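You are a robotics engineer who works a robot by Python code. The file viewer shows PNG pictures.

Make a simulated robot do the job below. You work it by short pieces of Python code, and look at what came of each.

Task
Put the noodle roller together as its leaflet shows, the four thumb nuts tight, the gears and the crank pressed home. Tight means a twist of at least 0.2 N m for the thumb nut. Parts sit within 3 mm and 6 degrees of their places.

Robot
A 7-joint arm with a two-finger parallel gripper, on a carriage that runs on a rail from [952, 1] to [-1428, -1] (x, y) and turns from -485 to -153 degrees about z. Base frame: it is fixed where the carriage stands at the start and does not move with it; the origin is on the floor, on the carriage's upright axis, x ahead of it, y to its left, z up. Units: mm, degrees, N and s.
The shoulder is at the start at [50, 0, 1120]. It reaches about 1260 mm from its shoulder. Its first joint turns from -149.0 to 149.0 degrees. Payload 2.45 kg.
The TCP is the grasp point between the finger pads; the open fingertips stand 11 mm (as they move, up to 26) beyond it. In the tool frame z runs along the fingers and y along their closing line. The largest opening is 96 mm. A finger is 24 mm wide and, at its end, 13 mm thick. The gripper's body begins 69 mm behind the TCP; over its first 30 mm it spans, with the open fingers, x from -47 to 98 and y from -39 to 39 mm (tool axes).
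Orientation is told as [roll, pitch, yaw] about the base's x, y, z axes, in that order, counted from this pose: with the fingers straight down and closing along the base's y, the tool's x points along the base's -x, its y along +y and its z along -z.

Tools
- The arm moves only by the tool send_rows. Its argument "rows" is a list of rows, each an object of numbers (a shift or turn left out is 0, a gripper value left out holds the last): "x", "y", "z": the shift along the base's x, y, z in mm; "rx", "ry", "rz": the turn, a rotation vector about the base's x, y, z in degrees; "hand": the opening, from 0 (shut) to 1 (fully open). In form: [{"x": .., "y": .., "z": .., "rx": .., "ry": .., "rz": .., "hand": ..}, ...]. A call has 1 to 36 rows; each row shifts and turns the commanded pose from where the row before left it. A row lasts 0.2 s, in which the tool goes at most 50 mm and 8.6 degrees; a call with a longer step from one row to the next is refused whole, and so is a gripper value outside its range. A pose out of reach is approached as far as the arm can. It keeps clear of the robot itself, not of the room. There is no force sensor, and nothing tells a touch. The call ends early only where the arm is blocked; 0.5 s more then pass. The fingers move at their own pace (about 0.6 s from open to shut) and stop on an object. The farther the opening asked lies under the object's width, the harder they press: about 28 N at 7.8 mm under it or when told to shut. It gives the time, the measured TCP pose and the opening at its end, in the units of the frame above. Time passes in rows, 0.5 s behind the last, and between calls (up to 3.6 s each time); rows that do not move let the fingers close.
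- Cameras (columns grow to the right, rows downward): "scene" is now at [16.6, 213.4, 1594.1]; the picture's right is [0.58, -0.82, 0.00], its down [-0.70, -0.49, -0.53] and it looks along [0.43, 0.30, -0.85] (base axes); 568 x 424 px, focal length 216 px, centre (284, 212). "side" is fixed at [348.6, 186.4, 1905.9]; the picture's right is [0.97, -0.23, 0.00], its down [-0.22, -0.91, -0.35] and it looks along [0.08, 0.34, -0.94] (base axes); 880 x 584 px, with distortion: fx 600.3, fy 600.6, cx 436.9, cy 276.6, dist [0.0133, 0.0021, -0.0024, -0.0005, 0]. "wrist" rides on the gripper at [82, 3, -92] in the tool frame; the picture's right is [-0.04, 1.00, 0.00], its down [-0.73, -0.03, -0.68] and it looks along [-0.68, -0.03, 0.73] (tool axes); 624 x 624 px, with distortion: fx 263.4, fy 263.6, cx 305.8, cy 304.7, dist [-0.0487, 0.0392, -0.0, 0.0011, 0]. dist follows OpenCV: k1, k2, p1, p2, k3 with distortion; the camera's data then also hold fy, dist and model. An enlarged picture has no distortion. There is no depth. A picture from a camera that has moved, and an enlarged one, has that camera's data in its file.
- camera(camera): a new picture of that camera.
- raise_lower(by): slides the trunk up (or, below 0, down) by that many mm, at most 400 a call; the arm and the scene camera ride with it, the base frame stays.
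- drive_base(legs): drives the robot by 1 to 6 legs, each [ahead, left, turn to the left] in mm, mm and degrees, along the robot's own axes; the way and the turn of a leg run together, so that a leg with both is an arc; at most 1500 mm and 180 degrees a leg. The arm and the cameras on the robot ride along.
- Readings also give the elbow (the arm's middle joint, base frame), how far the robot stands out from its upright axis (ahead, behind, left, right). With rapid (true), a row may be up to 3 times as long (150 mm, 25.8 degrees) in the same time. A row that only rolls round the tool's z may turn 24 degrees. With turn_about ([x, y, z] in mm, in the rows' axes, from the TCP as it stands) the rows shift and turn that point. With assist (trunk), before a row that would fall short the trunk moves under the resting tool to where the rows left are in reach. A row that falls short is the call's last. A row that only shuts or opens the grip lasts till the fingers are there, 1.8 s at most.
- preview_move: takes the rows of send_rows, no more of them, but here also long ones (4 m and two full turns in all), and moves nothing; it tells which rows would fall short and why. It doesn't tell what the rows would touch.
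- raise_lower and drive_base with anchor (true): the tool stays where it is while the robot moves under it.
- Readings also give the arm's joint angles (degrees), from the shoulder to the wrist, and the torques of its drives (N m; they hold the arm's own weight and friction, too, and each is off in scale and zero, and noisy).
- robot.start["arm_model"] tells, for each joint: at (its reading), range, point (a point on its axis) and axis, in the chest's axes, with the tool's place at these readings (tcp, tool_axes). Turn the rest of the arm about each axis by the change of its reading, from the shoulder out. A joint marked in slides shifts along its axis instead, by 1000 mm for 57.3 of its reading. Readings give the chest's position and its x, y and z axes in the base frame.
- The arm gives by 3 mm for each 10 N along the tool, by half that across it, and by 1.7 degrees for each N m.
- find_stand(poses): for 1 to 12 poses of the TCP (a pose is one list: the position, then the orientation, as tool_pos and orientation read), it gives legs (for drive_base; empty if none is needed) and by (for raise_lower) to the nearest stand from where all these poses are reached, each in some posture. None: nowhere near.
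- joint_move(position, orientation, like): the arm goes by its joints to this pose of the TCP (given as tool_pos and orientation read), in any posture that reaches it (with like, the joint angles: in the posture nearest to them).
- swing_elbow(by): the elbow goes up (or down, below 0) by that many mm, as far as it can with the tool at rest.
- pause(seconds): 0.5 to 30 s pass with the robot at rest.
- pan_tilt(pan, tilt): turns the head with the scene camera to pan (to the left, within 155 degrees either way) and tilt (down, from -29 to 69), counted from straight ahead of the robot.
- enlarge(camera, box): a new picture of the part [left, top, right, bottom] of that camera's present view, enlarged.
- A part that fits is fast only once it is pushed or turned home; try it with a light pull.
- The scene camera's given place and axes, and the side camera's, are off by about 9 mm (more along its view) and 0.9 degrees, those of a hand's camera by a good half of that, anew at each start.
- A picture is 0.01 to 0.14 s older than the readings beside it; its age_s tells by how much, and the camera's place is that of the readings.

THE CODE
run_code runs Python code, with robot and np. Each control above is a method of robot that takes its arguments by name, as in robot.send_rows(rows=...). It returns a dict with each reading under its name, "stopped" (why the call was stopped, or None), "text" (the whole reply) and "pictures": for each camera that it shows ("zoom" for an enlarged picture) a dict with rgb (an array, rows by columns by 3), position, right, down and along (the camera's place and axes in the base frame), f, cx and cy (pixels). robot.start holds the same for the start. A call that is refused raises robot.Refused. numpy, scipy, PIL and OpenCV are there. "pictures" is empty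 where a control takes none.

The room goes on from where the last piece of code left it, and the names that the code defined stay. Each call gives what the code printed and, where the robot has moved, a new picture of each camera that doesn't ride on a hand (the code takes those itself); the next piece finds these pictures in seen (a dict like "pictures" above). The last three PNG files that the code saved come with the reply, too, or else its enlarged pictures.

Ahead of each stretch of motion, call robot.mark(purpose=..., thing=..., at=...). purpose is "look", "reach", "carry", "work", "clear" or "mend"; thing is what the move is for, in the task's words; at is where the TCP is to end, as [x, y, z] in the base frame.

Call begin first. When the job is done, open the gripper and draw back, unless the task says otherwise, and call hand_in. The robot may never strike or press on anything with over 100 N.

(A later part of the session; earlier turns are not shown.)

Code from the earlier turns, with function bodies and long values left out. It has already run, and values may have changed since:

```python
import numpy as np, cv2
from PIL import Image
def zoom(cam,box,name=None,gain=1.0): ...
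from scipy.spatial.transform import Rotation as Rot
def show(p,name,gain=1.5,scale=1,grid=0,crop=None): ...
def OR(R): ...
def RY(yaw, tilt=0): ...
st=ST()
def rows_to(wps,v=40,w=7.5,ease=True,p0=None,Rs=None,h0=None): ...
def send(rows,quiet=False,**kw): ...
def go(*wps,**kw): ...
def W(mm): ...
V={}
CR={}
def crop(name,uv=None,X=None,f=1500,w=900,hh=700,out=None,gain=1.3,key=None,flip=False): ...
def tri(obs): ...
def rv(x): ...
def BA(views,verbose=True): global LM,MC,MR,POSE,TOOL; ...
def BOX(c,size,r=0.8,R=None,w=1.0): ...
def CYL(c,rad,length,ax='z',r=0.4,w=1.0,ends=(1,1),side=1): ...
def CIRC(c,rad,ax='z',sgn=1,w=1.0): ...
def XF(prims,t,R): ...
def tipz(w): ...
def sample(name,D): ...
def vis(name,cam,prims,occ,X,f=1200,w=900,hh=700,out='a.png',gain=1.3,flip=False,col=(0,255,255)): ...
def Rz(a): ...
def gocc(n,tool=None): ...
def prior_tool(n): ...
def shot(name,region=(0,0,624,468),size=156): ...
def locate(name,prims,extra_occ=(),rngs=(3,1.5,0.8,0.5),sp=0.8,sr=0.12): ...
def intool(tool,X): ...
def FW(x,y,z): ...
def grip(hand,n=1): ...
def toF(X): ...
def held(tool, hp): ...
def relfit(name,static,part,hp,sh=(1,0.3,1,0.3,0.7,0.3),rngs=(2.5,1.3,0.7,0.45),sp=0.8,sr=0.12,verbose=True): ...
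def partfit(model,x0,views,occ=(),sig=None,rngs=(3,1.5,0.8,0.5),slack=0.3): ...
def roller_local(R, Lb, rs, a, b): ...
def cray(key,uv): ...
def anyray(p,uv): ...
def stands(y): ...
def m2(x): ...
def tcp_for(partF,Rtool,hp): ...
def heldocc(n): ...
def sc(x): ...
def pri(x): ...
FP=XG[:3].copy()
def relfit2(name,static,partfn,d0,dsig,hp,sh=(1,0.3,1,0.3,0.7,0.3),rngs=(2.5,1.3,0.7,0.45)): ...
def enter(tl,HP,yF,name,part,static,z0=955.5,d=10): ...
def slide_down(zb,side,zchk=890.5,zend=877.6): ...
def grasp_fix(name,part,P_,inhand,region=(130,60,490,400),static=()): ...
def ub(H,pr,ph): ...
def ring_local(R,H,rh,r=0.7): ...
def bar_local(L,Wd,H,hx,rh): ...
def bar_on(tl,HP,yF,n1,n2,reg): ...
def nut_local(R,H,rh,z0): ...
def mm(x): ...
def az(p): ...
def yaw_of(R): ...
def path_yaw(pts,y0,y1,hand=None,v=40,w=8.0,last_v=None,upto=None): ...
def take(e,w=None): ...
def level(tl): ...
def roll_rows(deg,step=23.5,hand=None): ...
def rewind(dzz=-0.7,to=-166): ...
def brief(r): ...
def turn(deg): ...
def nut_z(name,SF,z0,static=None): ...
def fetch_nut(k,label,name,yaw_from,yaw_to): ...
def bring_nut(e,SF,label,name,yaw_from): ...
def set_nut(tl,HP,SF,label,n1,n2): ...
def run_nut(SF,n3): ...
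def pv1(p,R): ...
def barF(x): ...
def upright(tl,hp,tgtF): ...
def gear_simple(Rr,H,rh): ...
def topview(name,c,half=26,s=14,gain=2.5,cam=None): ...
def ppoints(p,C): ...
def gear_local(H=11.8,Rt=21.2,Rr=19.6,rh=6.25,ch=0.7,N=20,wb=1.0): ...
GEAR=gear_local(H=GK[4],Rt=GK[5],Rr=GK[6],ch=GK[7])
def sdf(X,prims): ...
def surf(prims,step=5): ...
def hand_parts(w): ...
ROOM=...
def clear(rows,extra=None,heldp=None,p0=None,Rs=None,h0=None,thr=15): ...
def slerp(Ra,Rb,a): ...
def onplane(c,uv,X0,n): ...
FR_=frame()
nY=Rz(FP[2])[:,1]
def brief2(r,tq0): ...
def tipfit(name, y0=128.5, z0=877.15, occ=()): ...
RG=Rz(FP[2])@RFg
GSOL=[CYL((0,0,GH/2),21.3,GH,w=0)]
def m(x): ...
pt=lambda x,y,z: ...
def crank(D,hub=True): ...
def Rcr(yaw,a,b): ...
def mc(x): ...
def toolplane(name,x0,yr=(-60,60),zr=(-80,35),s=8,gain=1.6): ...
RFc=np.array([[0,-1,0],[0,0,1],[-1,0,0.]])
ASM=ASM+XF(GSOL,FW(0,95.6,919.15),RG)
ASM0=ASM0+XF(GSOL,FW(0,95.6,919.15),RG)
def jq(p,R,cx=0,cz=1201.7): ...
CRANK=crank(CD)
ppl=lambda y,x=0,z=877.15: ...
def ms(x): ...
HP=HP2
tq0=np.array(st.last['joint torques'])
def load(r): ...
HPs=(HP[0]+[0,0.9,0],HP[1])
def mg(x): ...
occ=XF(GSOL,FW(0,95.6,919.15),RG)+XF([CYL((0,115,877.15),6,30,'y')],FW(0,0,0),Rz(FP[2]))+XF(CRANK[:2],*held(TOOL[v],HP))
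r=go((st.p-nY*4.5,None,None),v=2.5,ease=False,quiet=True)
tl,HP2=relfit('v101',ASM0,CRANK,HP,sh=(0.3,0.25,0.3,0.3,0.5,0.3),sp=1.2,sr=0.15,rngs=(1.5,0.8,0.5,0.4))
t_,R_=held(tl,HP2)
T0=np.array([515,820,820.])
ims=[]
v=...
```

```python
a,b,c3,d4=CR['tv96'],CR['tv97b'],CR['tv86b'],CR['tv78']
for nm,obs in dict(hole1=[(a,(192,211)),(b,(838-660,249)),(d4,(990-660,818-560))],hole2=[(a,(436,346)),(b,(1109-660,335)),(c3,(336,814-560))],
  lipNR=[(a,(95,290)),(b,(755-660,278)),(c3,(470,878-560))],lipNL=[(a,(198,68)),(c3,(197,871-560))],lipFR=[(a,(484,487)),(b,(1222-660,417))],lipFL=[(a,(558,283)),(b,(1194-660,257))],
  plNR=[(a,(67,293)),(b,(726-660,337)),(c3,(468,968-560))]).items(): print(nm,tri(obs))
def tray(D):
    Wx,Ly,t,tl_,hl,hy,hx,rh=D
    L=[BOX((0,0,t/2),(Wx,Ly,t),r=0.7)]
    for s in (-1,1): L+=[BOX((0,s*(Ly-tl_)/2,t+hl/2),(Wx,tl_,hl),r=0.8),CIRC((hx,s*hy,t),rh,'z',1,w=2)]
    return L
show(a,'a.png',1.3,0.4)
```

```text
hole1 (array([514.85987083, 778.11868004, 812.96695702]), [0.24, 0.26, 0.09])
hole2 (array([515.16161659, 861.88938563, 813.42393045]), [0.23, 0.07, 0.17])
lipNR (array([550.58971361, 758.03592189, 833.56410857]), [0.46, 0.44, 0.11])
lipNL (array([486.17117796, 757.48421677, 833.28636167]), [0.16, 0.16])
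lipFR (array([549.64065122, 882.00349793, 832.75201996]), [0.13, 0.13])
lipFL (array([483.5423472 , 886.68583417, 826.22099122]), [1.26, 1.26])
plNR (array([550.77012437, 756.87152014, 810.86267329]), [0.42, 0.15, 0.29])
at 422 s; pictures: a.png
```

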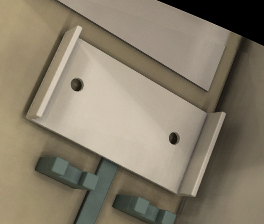

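```python
def mt(x): return XF(tray(x[6:]),x[:3],Rz(x[3])@Rot.from_euler('xy',x[4:6],degrees=True).as_matrix())
x0=[518.3,820,810.2,0,0,0, 66,127.5,3,3,20.5,41.9,-3.3,4.5]
occ=ROOM['stands']
xt=partfit(mt,x0,['v96','v97b','v86b','v78'],sig=[2,2,2,2,2,2, 2,2,.7,.7,1.5,0.3,1.5,0.5],rngs=(2.5,1.5,0.8,0.5),slack=0.4)
ims=[vis(*s_,T0 if s_[0]!='v78' else T0-[0,45,0],f=3.6*np.linalg.norm(s_[1][0]-T0),w=660,hh=560,out=None,gain=1.3) for s_ in st.scenes]
Image.fromarray(np.vstack([np.hstack(ims[:2]),np.hstack(ims[2:])])).save('a.png')
for k in ('stands','leaflet','wall'):
    for p in ROOM[k]: print(k,p['c'].round(0),p['h'].round(0),Rot.from_matrix(p['R']).as_euler('xyz',degrees=True).round(0))
for p in FR_: print(p['k'],toF(p['c']).round(1) if 'c' in p else '',np.round(p.get('h',0),1))
```

```text
v96 pts 419 / 419 med|e| 0.11
   v97b pts 379 / 382 med|e| 0.09
   v86b pts 235 / 237 med|e| 0.08
   v78 pts 138 / 142 med|e| 0.09
fit [518.11 819.99 809.96   0.08  -0.05   0.14  65.83 127.75   3.67   3.93  20.05  41.87  -2.99   4.6 ] sd [0.23 0.25 0.33 0.04 0.06 0.14 0.11 0.21 0.13 0.08 0.12 0.07 0.06 0.02] slack [ 0.2  0.3  0.1 -0.1  0.   0.1 -0.  -0.1  0.1 -0.1 -0.2 -0.2]
stands [575. 784. 820.] [ 5.  6. 21.] [0. 0. 0.]
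stands [575. 808. 820.] [ 5.  6. 21.] [0. 0. 0.]
stands [735. 784. 820.] [ 5.  6. 21.] [0. 0. 0.]
stands [735. 808. 820.] [ 5.  6. 21.] [0. 0. 0.]
stands [575. 796. 813.] [ 5. 17. 13.] [0. 0. 0.]
stands [735. 796. 813.] [ 5. 17. 13.] [0. 0. 0.]
stands [575. 846. 820.] [ 5.  6. 21.] [0. 0. 0.]
stands [575. 870. 820.] [ 5.  6. 21.] [0. 0. 0.]
stands [735. 846. 820.] [ 5.  6. 21.] [0. 0. 0.]
stands [735. 870. 820.] [ 5.  6. 21.] [0. 0. 0.]
stands [575. 858. 813.] [ 5. 17. 13.] [0. 0. 0.]
stands [735. 858. 813.] [ 5. 17. 13.] [0. 0. 0.]
stands [612. 826. 803.] [131.   6.   3.] [0. 0. 0.]
leaflet [257. 765. 932.] [209.   3. 152.] [-29.   0.   0.]
leaflet [463. 850. 880.] [ 3. 40. 80.] [0. 0. 0.]
wall [ 400.  997. 1000.] [1500.  100. 1000.] [0. 0. 0.]
box [ 15.    0.  810.7] [ 79.5 104.5   7.1]
box [-27.4 -81.8 882.5] [12.2  7.8 69.7]
cyl [-29.  -81.8 962.6] [ 3.   3.  13.3]
box [ 27.4 -81.8 882.5] [12.2  7.8 69.7]
cyl [ 29.  -81.8 962.6] [ 3.   3.  13.3]
box [  0.  -81.8 836.6] [15.7  7.8 23.8]
cyl [ 67.9 -41.9 850.1] [ 8.8  8.8 37.3]
cyl [ 67.9 -41.9 893. ] [4.  4.  8.5]
box [-27.4  81.8 882.5] [12.2  7.8 69.7]
cyl [-29.   81.8 962.6] [ 3.   3.  13.3]
box [ 27.4  81.8 882.5] [12.2  7.8 69.7]
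cyl [ 29.   81.8 962.6] [ 3.   3.  13.3]
box [ -0.   81.8 836.6] [15.7  7.8 23.8]
cyl [ 67.9  41.9 850.1] [ 8.8  8.8 37.3]
cyl [ 67.9  41.9 893. ] [4.  4.  8.5]
at 422 s; pictures: a.png
```

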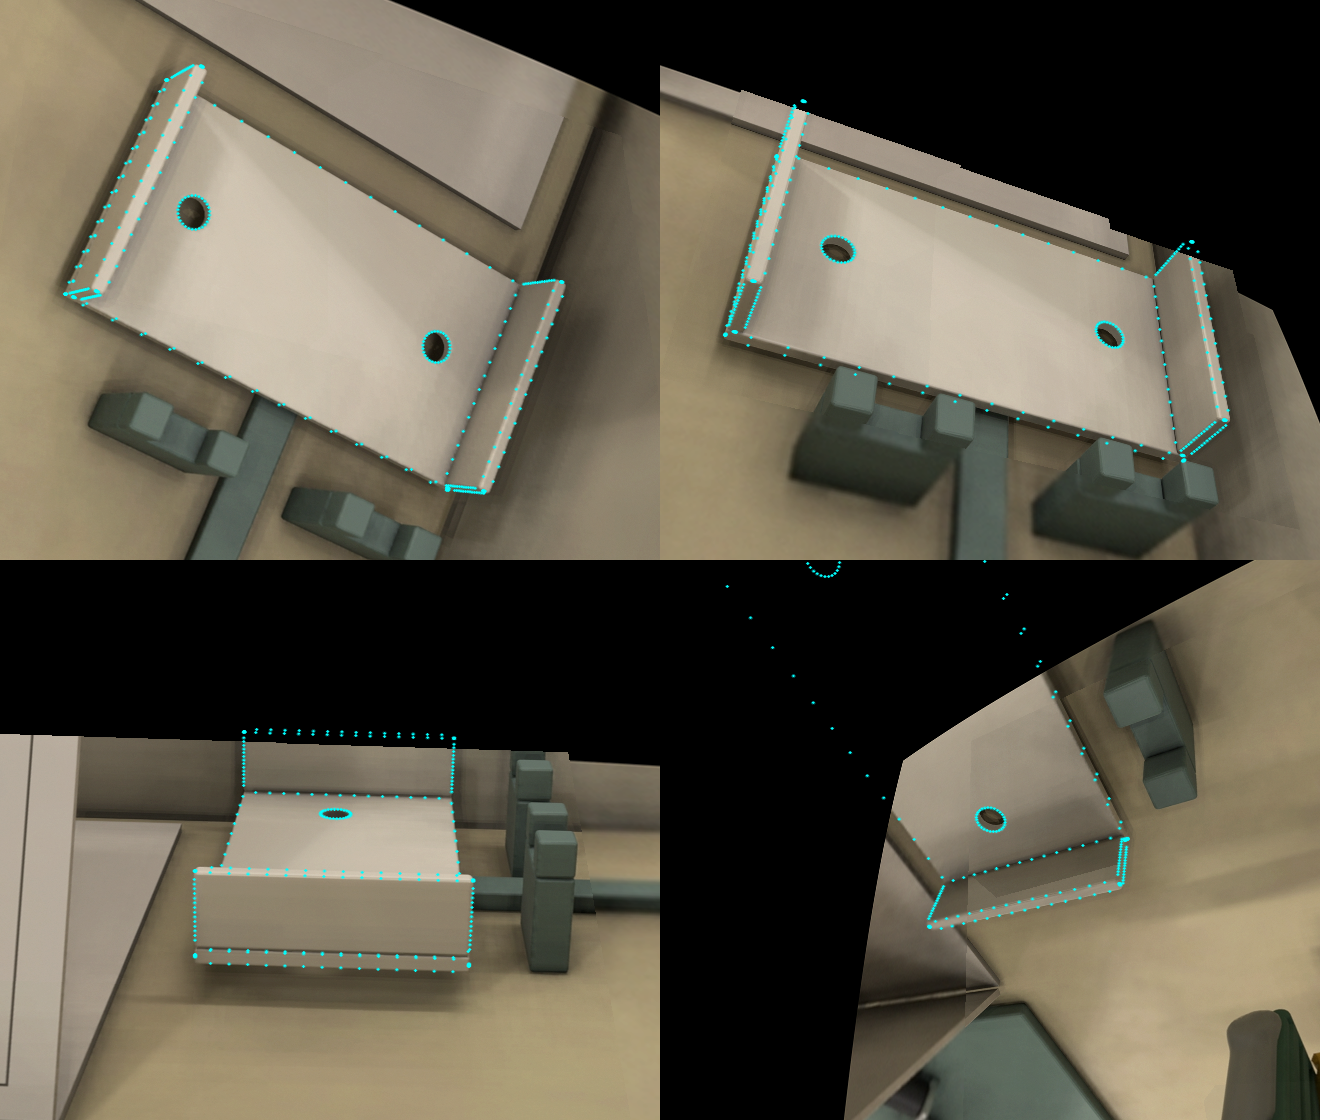

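```python
TD=xt[6:].copy(); TRAY=tray(TD); TP=(xt[:3].copy(),Rz(xt[3])@Rot.from_euler('xy',xt[4:6],degrees=True).as_matrix())
Lf=ROOM['leaflet'][0]; Lc=Lf['c']-Lf['R'][:,1]*3; Lx=Lf['R'][:,0]; Lu=Lf['R'][:,2]
def leaf(name,u0,u1,v0,v1,s=8,gain=1.3):
    C,Rc=POSE[name]; u,v=np.meshgrid(np.arange(int((u1-u0)*s)),np.arange(int((v1-v0)*s)))
    X=Lc+(u0+u/s)[...,None]*Lx+(v1-v/s)[...,None]*Lu
    col,ok=sample(name,(X-C)@Rc); return np.clip(col*gain,0,255).astype(np.uint8)
ims=[leaf(v,95,210,-155,-45,s=6) for v in ('v86b','v18','v93','v2')]
Image.fromarray(np.vstack([np.hstack(ims[:2]),np.hstack(ims[2:])])).save('a.png')
ims=[leaf(v,-130,95,-155,-45,s=5) for v in ('v76','v77')]
Image.fromarray(np.vstack(ims)).save('b.png')
```

```text
at 422 s; pictures: a.png, b.png
```

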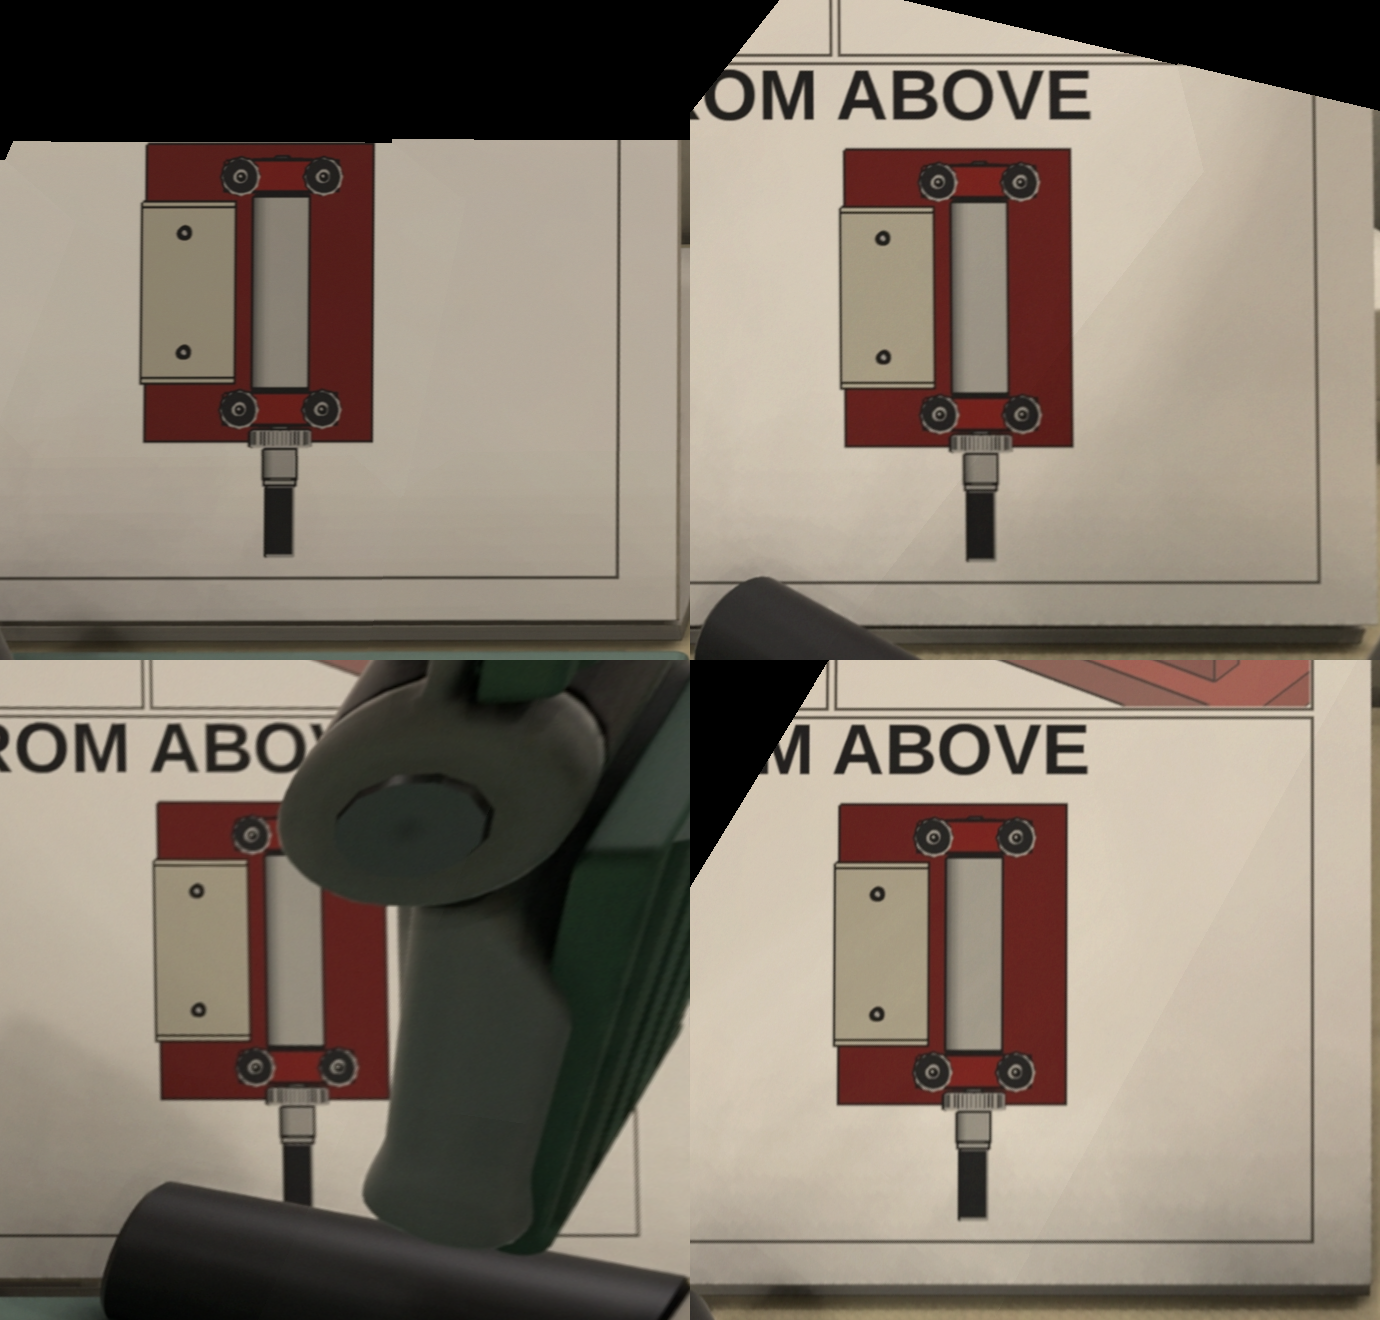

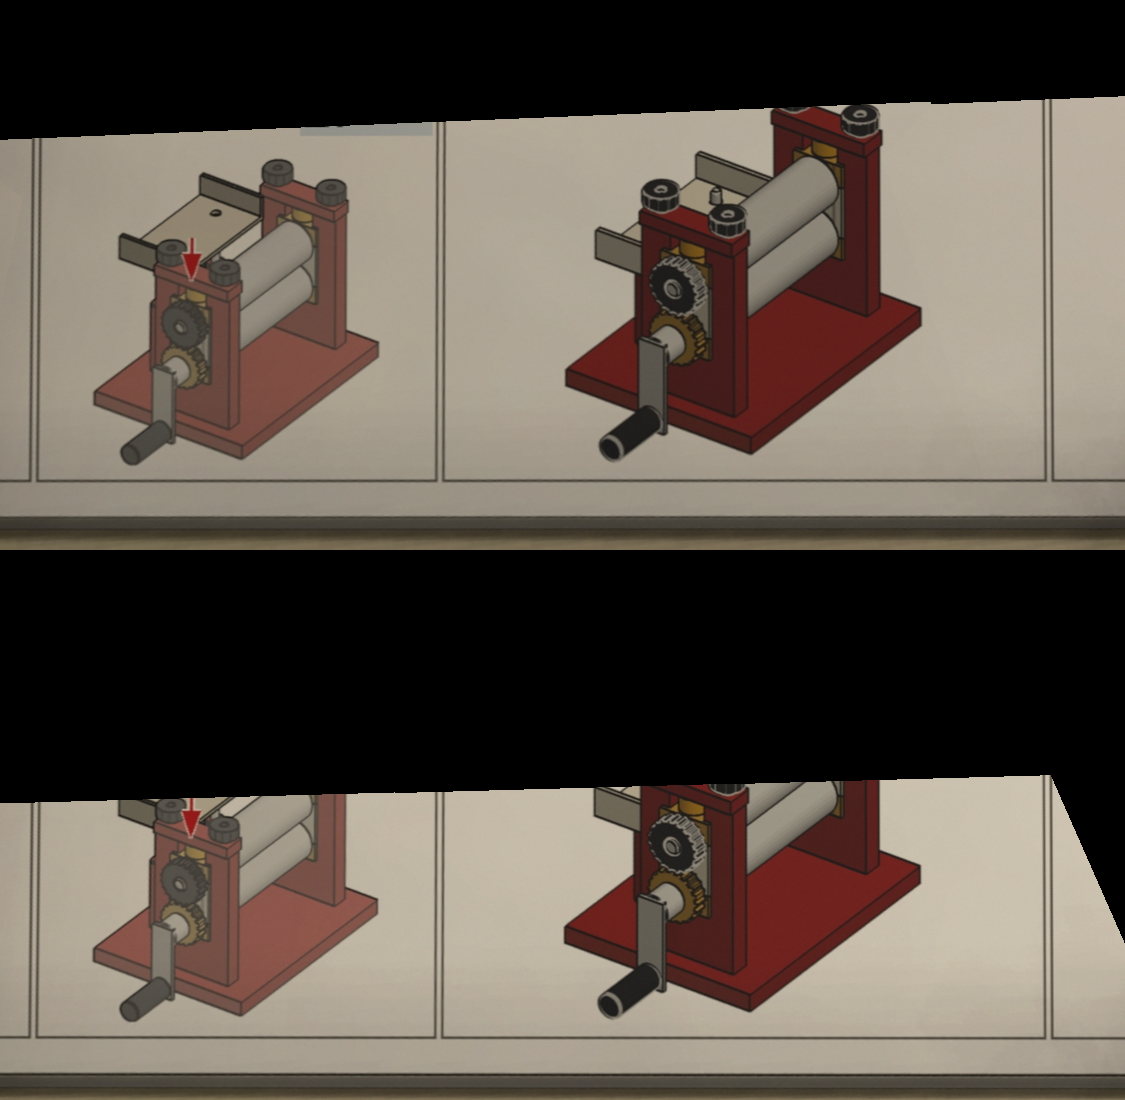

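```python
CRW=(FW(0,107.8,877.15),Rz(FP[2])@RFc)
ASM_b=list(ASM)
ASM=ASM_b+[dict(p,w=0) for p in XF(CRANK[:3],*CRW)]; ASM0=ASM0+[dict(p,w=0) for p in XF(CRANK[:3],*CRW)]
Rtt=RY(180); ptt=np.array([4.5,-(TD[1]-TD[3])/2,TD[2]+2.3+25.5])
HPt=(-Rtt.T@ptt,Rtt.T)
gp,gR=TP[0]+TP[1]@ptt,TP[1]@Rtt; print('pick',gp.round(1),OR(gR).round(1),jq(gp,gR,st.cx))
TRK={'tray':XF(TRAY[:1],*TP)}
clear([{}],extra=TRK,p0=gp,Rs=gR,h0=W(18),thr=30)
RFt=Rz(180); tgtT=np.array([67.85+TD[6],0,887.4]); print(tgtT)
Rpl=Rz(FP[2])@RFt@Rtt; pp=FW(*tgtT)-Rpl@HPt[0]; print('place',pp.round(1),OR(Rpl).round(1),jq(pp,Rpl,st.cx))
TS=surf(TRAY,4)@HPt[1].T+HPt[0]
clear([{}],heldp=(TS,4),p0=pp,Rs=Rpl,h0=W(4),thr=30)
clear([{}],p0=pp,Rs=Rpl,h0=W(8),thr=30)
R_0=st.R.copy(); p0=st.p.copy()
hov=gp+[1,0,42]
wps=[(p0-R_0[:,2]*42+nY*2,None,None,20),(p0-R_0[:,2]*60+[0,14,45],RY(14,32),W(18),35),([690,752,990],RY(50,8),None),([630,755,1000],RY(105),None),([560,757,965],RY(160),None),(hov+[8,0,35],RY(180),None),(hov,gR,None,20)]
rows=rows_to(wps,v=42,w=8.2,h0=W(12))
clear(rows,extra=TRK,h0=W(12),thr=30); print(robot.preview_move(rows=rows)['text'])
show(V['v101'],'a.png',1.0,0.4)
```

```text
pick [522.8 758.1 841.5] [   0.1   -0.1 -179.9] [-76.7  79.5 791.6   0.1 -79.6]
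rows 1 {'fingers/table': (15.6, 0), 'motor/leaflet': (10.0, 0), 'neck/leaflet': (23.9, 0), 'wrist/leaflet': (23.8, 0), 'fingers/tray': (1.9, 0)}
[ 64.85769201   0.         887.4       ]
place [721.5 651.9 918.9] [0.  0.  4.2] [-59.9  85.  755.4   0.  -85. ]
rows 1 {'fingers/roller': (0.6, 0), 'links/roller': (6.1, 0), 'body/roller': (8.6, 0), 'camera/roller': (16.6, 0), 'held/roller': (-2.2, 0)}
rows 1 {'fingers/roller': (-1.4, 0), 'links/roller': (6.0, 0), 'body/roller': (8.6, 0), 'camera/roller': (16.6, 0)}
rows 29 {'motor/leaflet': (10.9, 28), 'fingers/roller': (-0.8, 0), 'links/roller': (7.3, 0), 'body/roller': (19.4, 0), 'camera/roller': (24.4, 0)}
every row is in reach
at 422 s; pictures: scene, side, a.png
```

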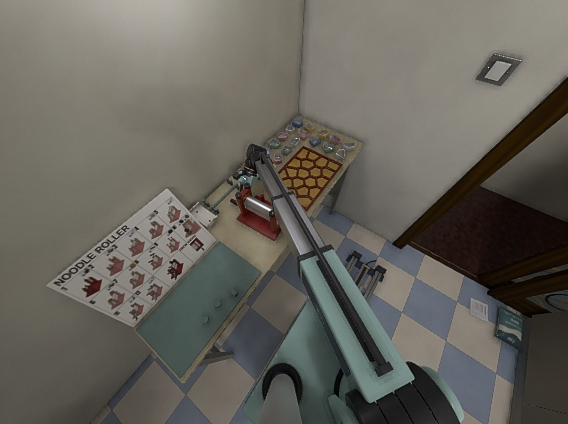

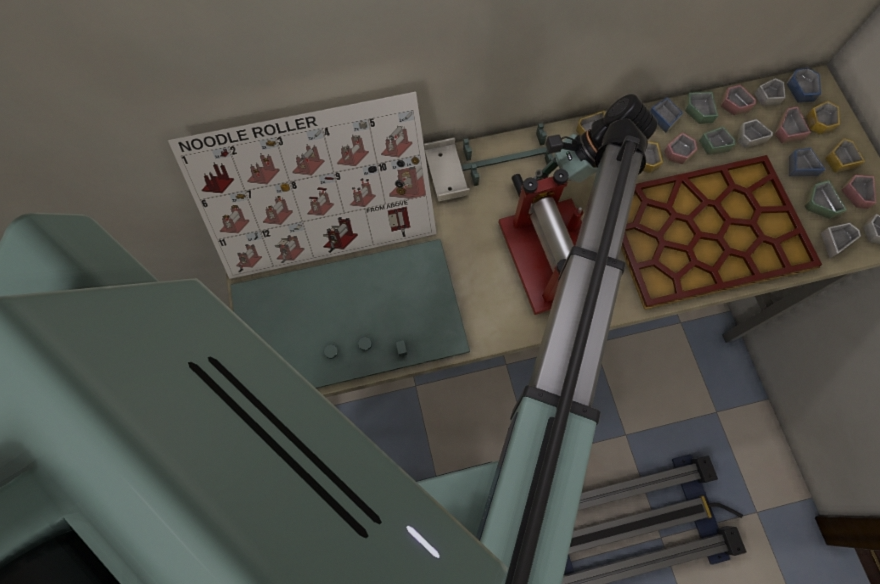

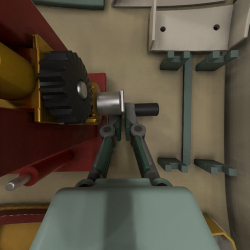

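```python
wps[0]=(p0-R_0[:,2]*42-R_0[:,0]*4+nY*1.5,None,None,18)
hov=gp+[1.5,0,42]; wps[-1]=(hov+[0,0,2],rv([0,0,-0.7])@gR,None,20)
robot.mark(purpose='clear',thing='crank',at=[float(v) for v in wps[0][0]])
r=send([dict(hand=W(12)),dict(hand=W(12))],quiet=True); print(r['gripper_width'])
assert r['gripper_width']>9
rows=rows_to(wps,v=42,w=8.2)
robot.mark(purpose='reach',thing='tray',at=[float(v) for v in gp])
r=send(rows)
shot('v102',(20,40,560,420))
tl=locate('v102',XF(TRAY,*TP),sp=1.2)
print('tcp in tray frame',(TP[1].T@(tl[0]-TP[0])).round(2),ptt.round(2),np.degrees(Rot.from_matrix(TP[1].T@tl[1]@Rtt.T).as_rotvec()).round(2))
vis('v102',POSE['v102'],XF(TRAY,*TP),gocc('v102'),TP[0]+[0,-30,10],f=700,w=1000,hh=750,out='a.png',gain=1.3)
z=zoom('side',[400,80,580,240],'b.png',1.5)
```

```text
12.0
t 429.2 pos [523.7, 759.0, 880.7] ori [0.1, -0.1, -179.7] w 18.2 | err [-0.6  0.9 -4.8] [-0.05 -0.04  0.92] | q [-76.4, 82.5, 9.3, 9.3, 0.1, -82.5, -103.6] tq [2.47, 28.73, -3.25, -3.47, -0.28, -0.01, -0.1] chest z 1200.6
   v102 pts 407 / 408 med|e| 0.07
v102 tcp [525.14 757.47 881.71] [   0.03   -0.07 -179.66] vs prior [ 1.53 -1.13  0.46  0.05 -0.04  0.  ] sd [0.16 0.1  0.19 0.08 0.11 0.05] vs cmd [ 0.87 -0.65 -3.77] [ 0.02 -0.07  0.96]
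tcp in tray frame [  6.77 -62.6   71.71] [  4.5  -61.91  31.47] [ 0.02 -0.07  0.26]
at 429 s; pictures: scene, side, a.png, b.png
```

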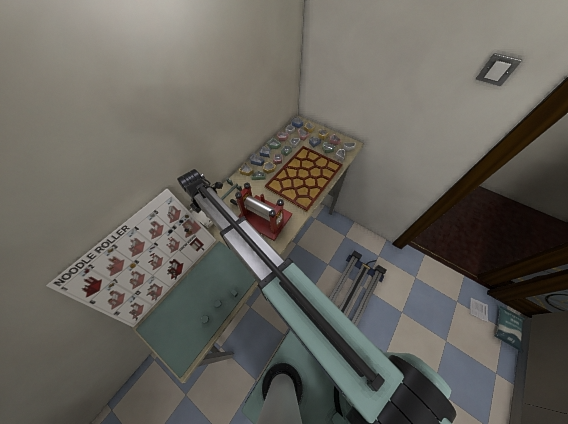

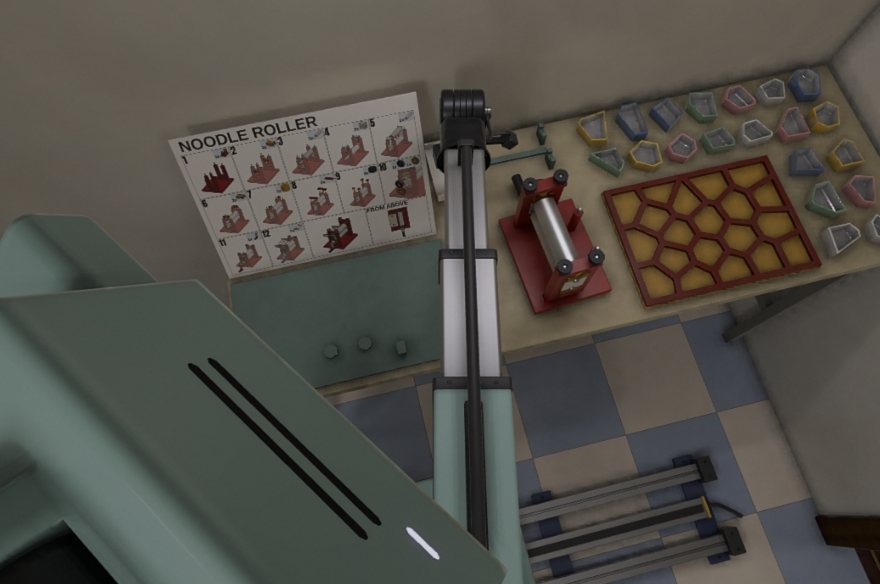

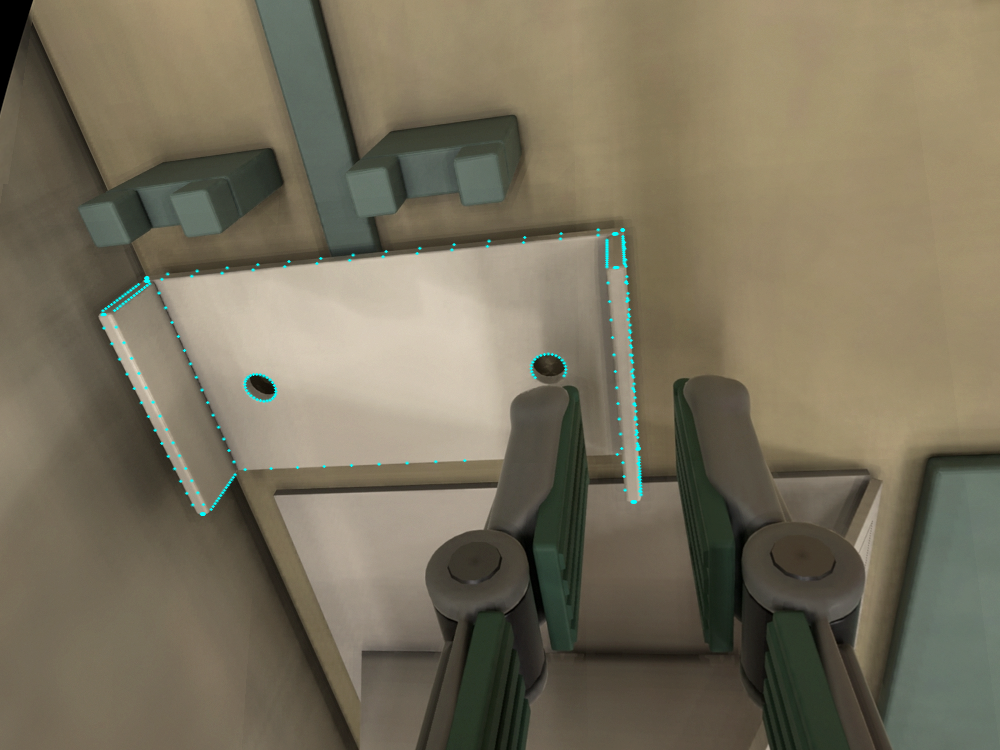

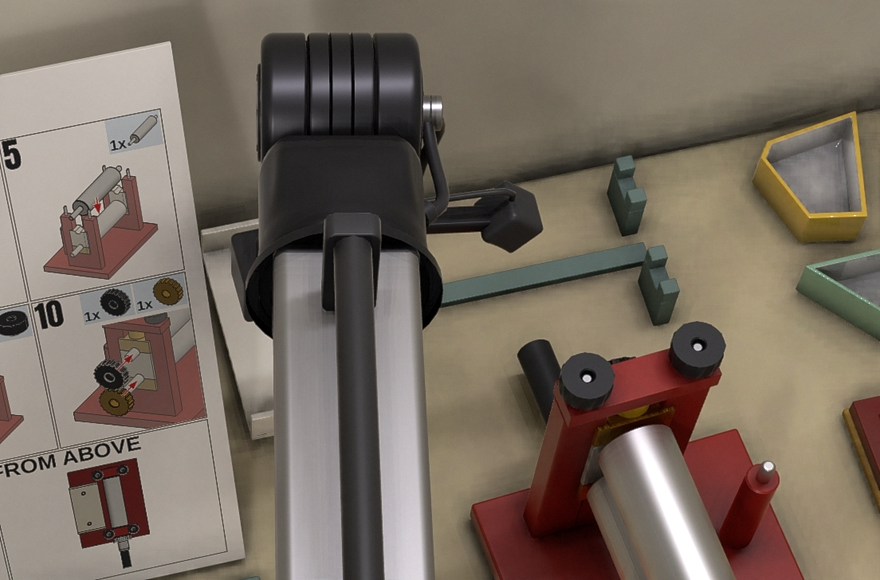

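```python
dR=gR@tl[1].T; e=gp-tl[0]+[0.3,0,0.4]; print(e.round(2))
tq0=np.array(st.last['joint torques'])
r=go((st.p+e*[1,1,0.6],dR@st.R,W(15),14),(st.p+e,None,W(13),8)); print((np.array(r['joint torques'])-tq0).round(2))
shot('v103',(20,120,460,400))
tl=locate('v103',XF(TRAY,*TP),sp=1.2)
q=TP[1].T@(tl[0]-TP[0]); print('tcp in tray frame',q.round(2),ptt.round(2),np.degrees(Rot.from_matrix(TP[1].T@tl[1]@Rtt.T).as_rotvec()).round(2))
if abs(q[1]-ptt[1])<1.2 and abs(q[2]-ptt[2])<1.6:
    r=grip(0); print((np.array(r['joint torques'])-tq0).round(2))
    shot('v104',(20,120,460,400))
    t0=prior_tool('v104')
    tl,HP=relfit('v104',[],TRAY,(intool(tl,TP[0]),tl[1].T@TP[1]),sh=(1,1,1,0.7,0.7,0.7),sp=0.05,sr=0.01)
    vis(*st.scene,TP[0]+[0,-30,10],f=600,w=1000,hh=750,out='a.png',gain=1.3)
else: show(V['v103'],'a.png',1.3,1.3)
```

```text
[ -2.07   0.65 -39.83]
t 431.0 pos [522.3, 759.3, 842.8] ori [-0.4, -0.4, 180.0] w 13.4 | err [ 0.1  0.5 -2.9] [0.48 0.18 0.88] | q [-76.4, 79.7, 9.5, 9.5, 0.5, -79.5, -103.3] tq [2.21, 28.43, -4.9, -5.29, -0.22, -0.01, -0.19] chest z 1200.6
[-0.26 -0.3  -1.65 -1.82  0.06  0.   -0.09]
   v103 pts 383 / 387 med|e| 0.07
v103 tcp [523.55 758.66 842.87] [ -0.37  -0.38 179.94] vs prior [ 1.23 -0.47 -0.06  0.03 -0.02 -0.03] sd [0.13 0.06 0.18 0.09 0.1  0.06] vs cmd [ 1.35 -0.1  -2.78] [0.44 0.16 0.82]
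tcp in tray frame [  5.28 -61.37  32.87] [  4.5  -61.91  31.47] [ 0.42  0.23 -0.14]
t 431.6 pos [522.3, 759.2, 842.5] ori [-0.4, -0.4, 180.0] w 4.1 | err [ 0.1  0.4 -3.2] [0.48 0.18 0.88] | q [-76.4, 79.6, 9.5, 9.5, 0.5, -79.5, -103.3] tq [1.59, 29.62, -4.84, -4.85, -0.27, -0.07, -0.16] chest z 1200.6
[-0.88  0.89 -1.59 -1.38  0.01 -0.06 -0.06]
   v104 pts 312 / 318 med|e| 0.08
v104 tcp [522.32 759.09 842.63] [ -0.32  -0.4  179.97] vs prior [ 0.  0.  0. -0.  0. -0.] vs cmd [ 0.12  0.33 -3.02] [0.4  0.18 0.85]
  in hand [ -5.25 -61.92  32.88] change [ 0.05 -0.81 -0.46 -0.11 -0.06 -0.  ] sd [0.05 0.05 0.05 0.01 0.01 0.01 0.14 0.09 0.2  0.15 0.18 0.1 ]
  part in frame [-131.24  245.83  810.14] [-0.2   0.22 -4.11]
at 432 s; pictures: scene, side, a.png
```

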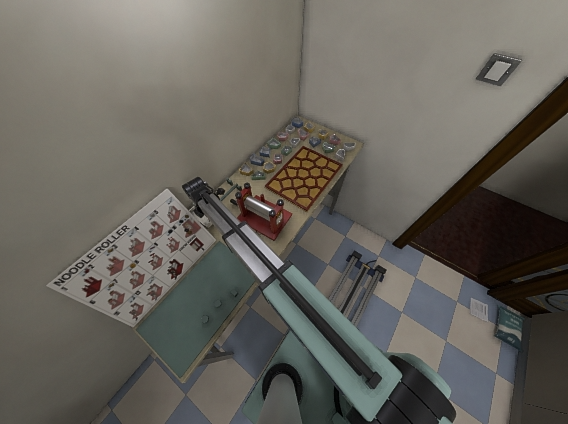

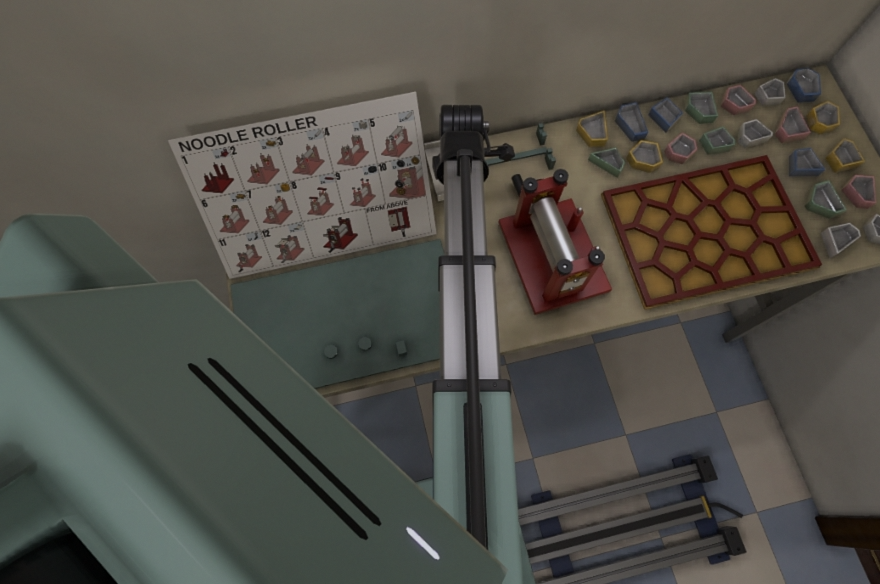

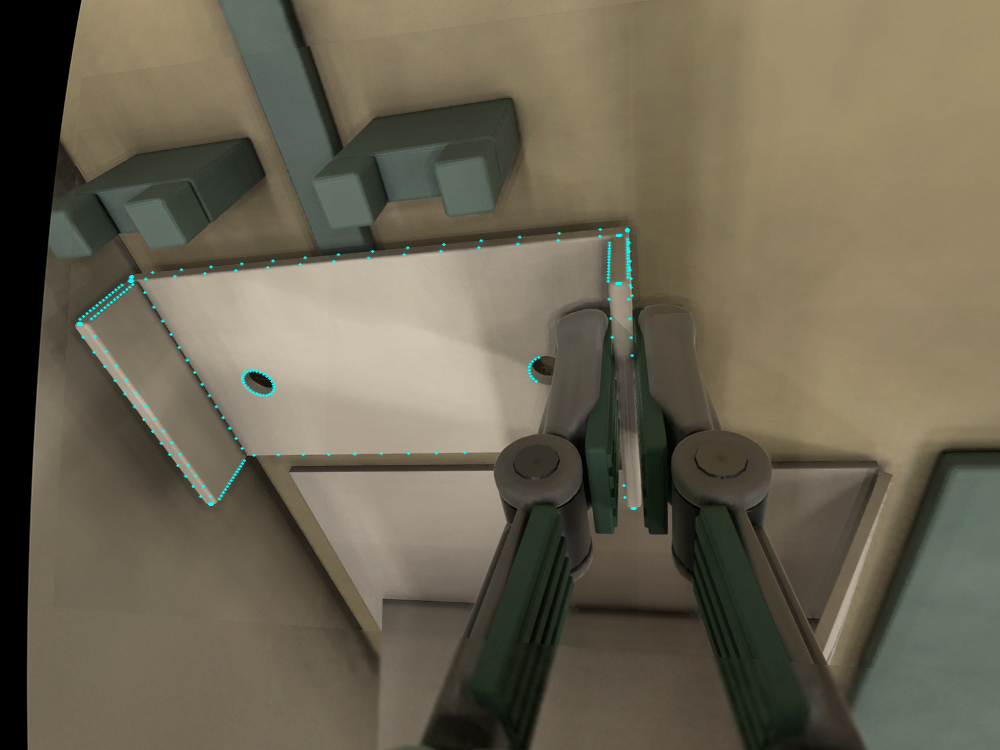

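```python
robot.mark(purpose='carry',thing='tray',at=[float(v) for v in pp])
tq0=np.array(st.last['joint torques'])
r=go((st.p+[0.5,0,20],None,None,10),(st.p+[6,-8,58],None,None,18)); print((np.array(r['joint torques'])-tq0).round(2))
shot('v105',(20,120,460,400))
tl,HP2=relfit('v105',[],TRAY,HP,sh=(1,1,2,2,1,1),sp=0.05,sr=0.01,rngs=(4,2.5,1.3,0.7,0.45))
vis(*st.scene,held(tl,HP2)[0]+[0,-30,10],f=600,w=1000,hh=750,out='a.png',gain=1.3)
```

```text
t 433.3 pos [527.8, 750.3, 900.7] ori [-0.3, -0.4, 179.9] w 4.1 | err [-0.4 -0.5 -3. ] [0.38 0.18 0.78] | q [-75.9, 83.7, 9.0, 9.0, 0.5, -83.6, -103.8] tq [2.16, 29.02, -3.1, -3.11, -0.24, -0.05, -0.15] chest z 1200.6
[ 0.57 -0.6   1.74  1.74  0.03  0.02  0.01]
   v105 pts 307 / 318 med|e| 0.07
v105 tcp [527.63 750.43 900.49] [ -0.27  -0.39 179.96] vs prior [ 0.  0.  0. -0.  0. -0.] vs cmd [-0.57 -0.33 -3.16] [0.35 0.17 0.84]
  in hand [ -5.23 -61.97  32.98] change [ 0.01 -0.04  0.1   0.07 -0.04  0.05] sd [0.05 0.05 0.05 0.01 0.01 0.01 0.15 0.09 0.2  0.15 0.2  0.1 ]
  part in frame [-126.56  236.81  867.84] [-0.19  0.26 -4.17]
at 433 s; pictures: scene, side, a.png
```

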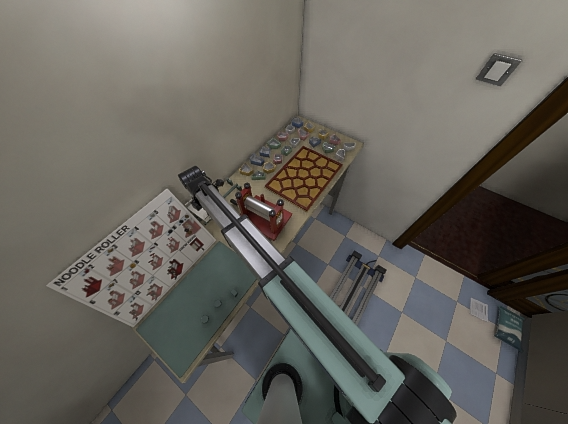

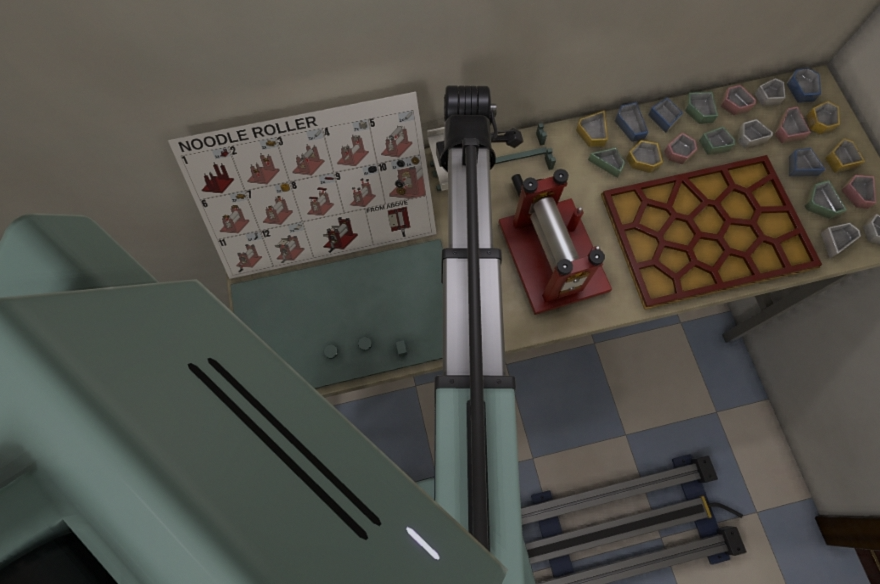

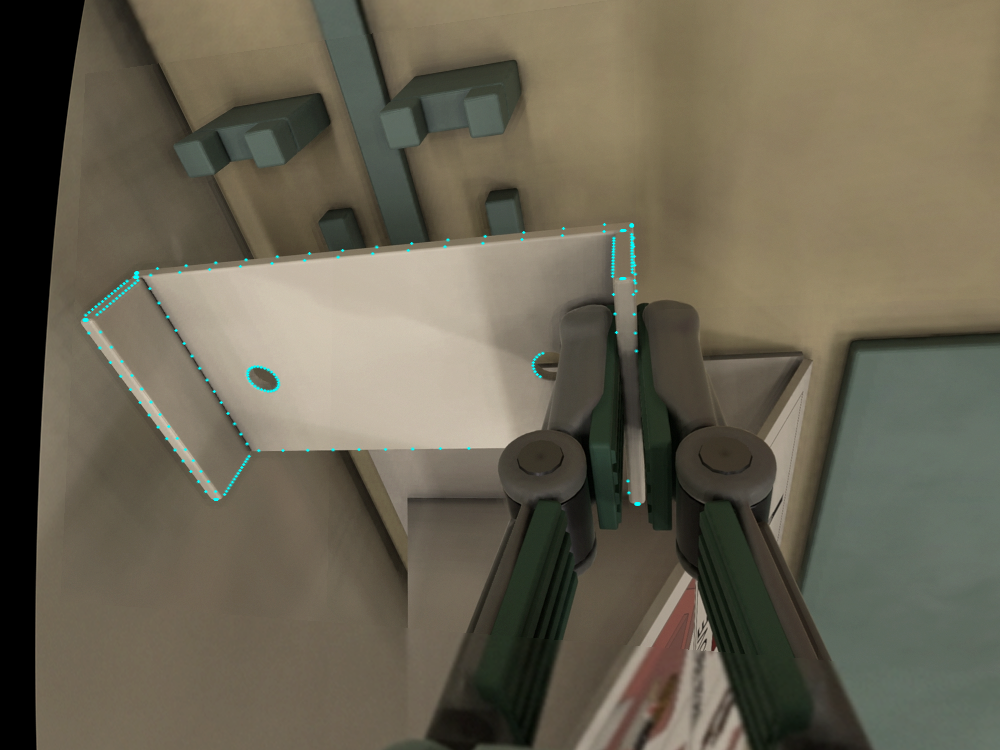

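```python
HP=HP2; TS=surf(TRAY,4)@HP[1].T+HP[0]
Rpl=Rz(FP[2])@RFt@HP[1].T; print(OR(Rpl))
Rc_=rv([-0.2,-0.1,-0.85])@Rpl; off=np.array([-0.5,0,3.0])
pt=lambda dx,z: FW(tgtT[0]+dx,0,z)-Rpl@HP[0]+off
wps=[([560,742,960],RY(168),None),([620,738,1005],RY(132),None),([690,725,1015],RY(85),None),([745,690,1010],RY(35),None),(pt(20,955),Rc_,None),(pt(8,918),None,None,22),(pt(0,908),None,None,10)]
rows=rows_to(wps,v=42,w=8.2)
clear(rows,heldp=(TS,4),thr=30); pv=robot.preview_move(rows=rows)['text']; print(pv)
show(V['v105'],'a.png',1.0,0.4)
```

```text
[-0.46145377 -0.13072428  4.12829896]
rows 26 {'held/wall': (20.6, 0), 'fingers/roller': (7.1, 25), 'links/roller': (4.1, 25), 'held/roller': (6.9, 14)}
every row is in reach
at 433 s; pictures: scene, side, a.png
```

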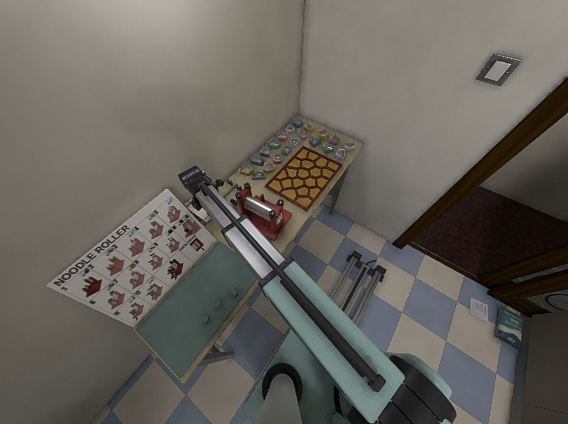

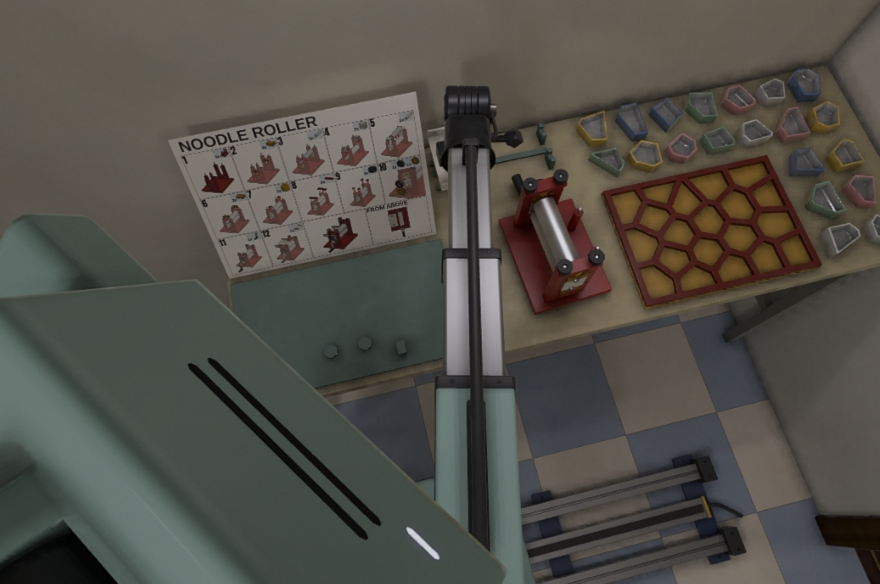

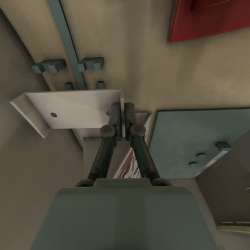

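```python
wps=[([560,742,960],RY(168),None),([620,740,1015],RY(132),None),([692,730,1032],RY(85),None),([752,690,1022],RY(35),None),(pt(22,955),Rc_,None),(pt(9,918),None,None,22),(pt(1,908),None,None,10)]
rows=rows_to(wps,v=42,w=8.2)
clear(rows[:-5],heldp=(TS,4),thr=30)
r=send(rows)
shot('v106',(0,60,520,420))
tl,HP2=relfit('v106',ASM0,TRAY,HP,sh=(0.3,0.3,0.4,0.4,0.4,0.3),sp=1.2,sr=0.15)
vis(*st.scene,FW(60,15,900),f=650,w=1100,hh=850,out='a.png',gain=1.4)
```

```text
rows 21 {'held/wall': (20.6, 0), 'fingers/roller': (29.5, 20), 'held/roller': (17.8, 20)}
t 439.0 pos [720.8, 653.0, 940.2] ori [-1.1, -0.4, 4.1] w 4.1 | err [-0.5  0.8 -3.3] [-0.42 -0.21  0.82] | q [-60.1, 86.7, 8.5, 8.5, -0.8, -87.4, 56.3] tq [1.19, 27.3, -1.29, -1.59, -0.24, -0.03, -0.2] chest z 1200.6
   v106 pts 330 / 332 med|e| 0.10
v106 tcp [720.28 653.02 940.47] [-1.1  -0.35  4.13] vs prior [-0.41 -0.05  0.05 -0.   -0.   -0.01] vs cmd [-1.    0.78 -3.  ] [-0.42 -0.16  0.85]
  in hand [ -5.37 -62.08  33.06] change [-0.13 -0.12  0.08  0.   -0.03  0.06] sd [0.43 0.35 0.82 0.14 0.13 0.14 0.12 0.08 0.16 0.13 0.18 0.08]
  part in frame [ 64.68   0.42 908.64] [  0.64   0.25 179.95]
at 439 s; pictures: scene, side, a.png
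```

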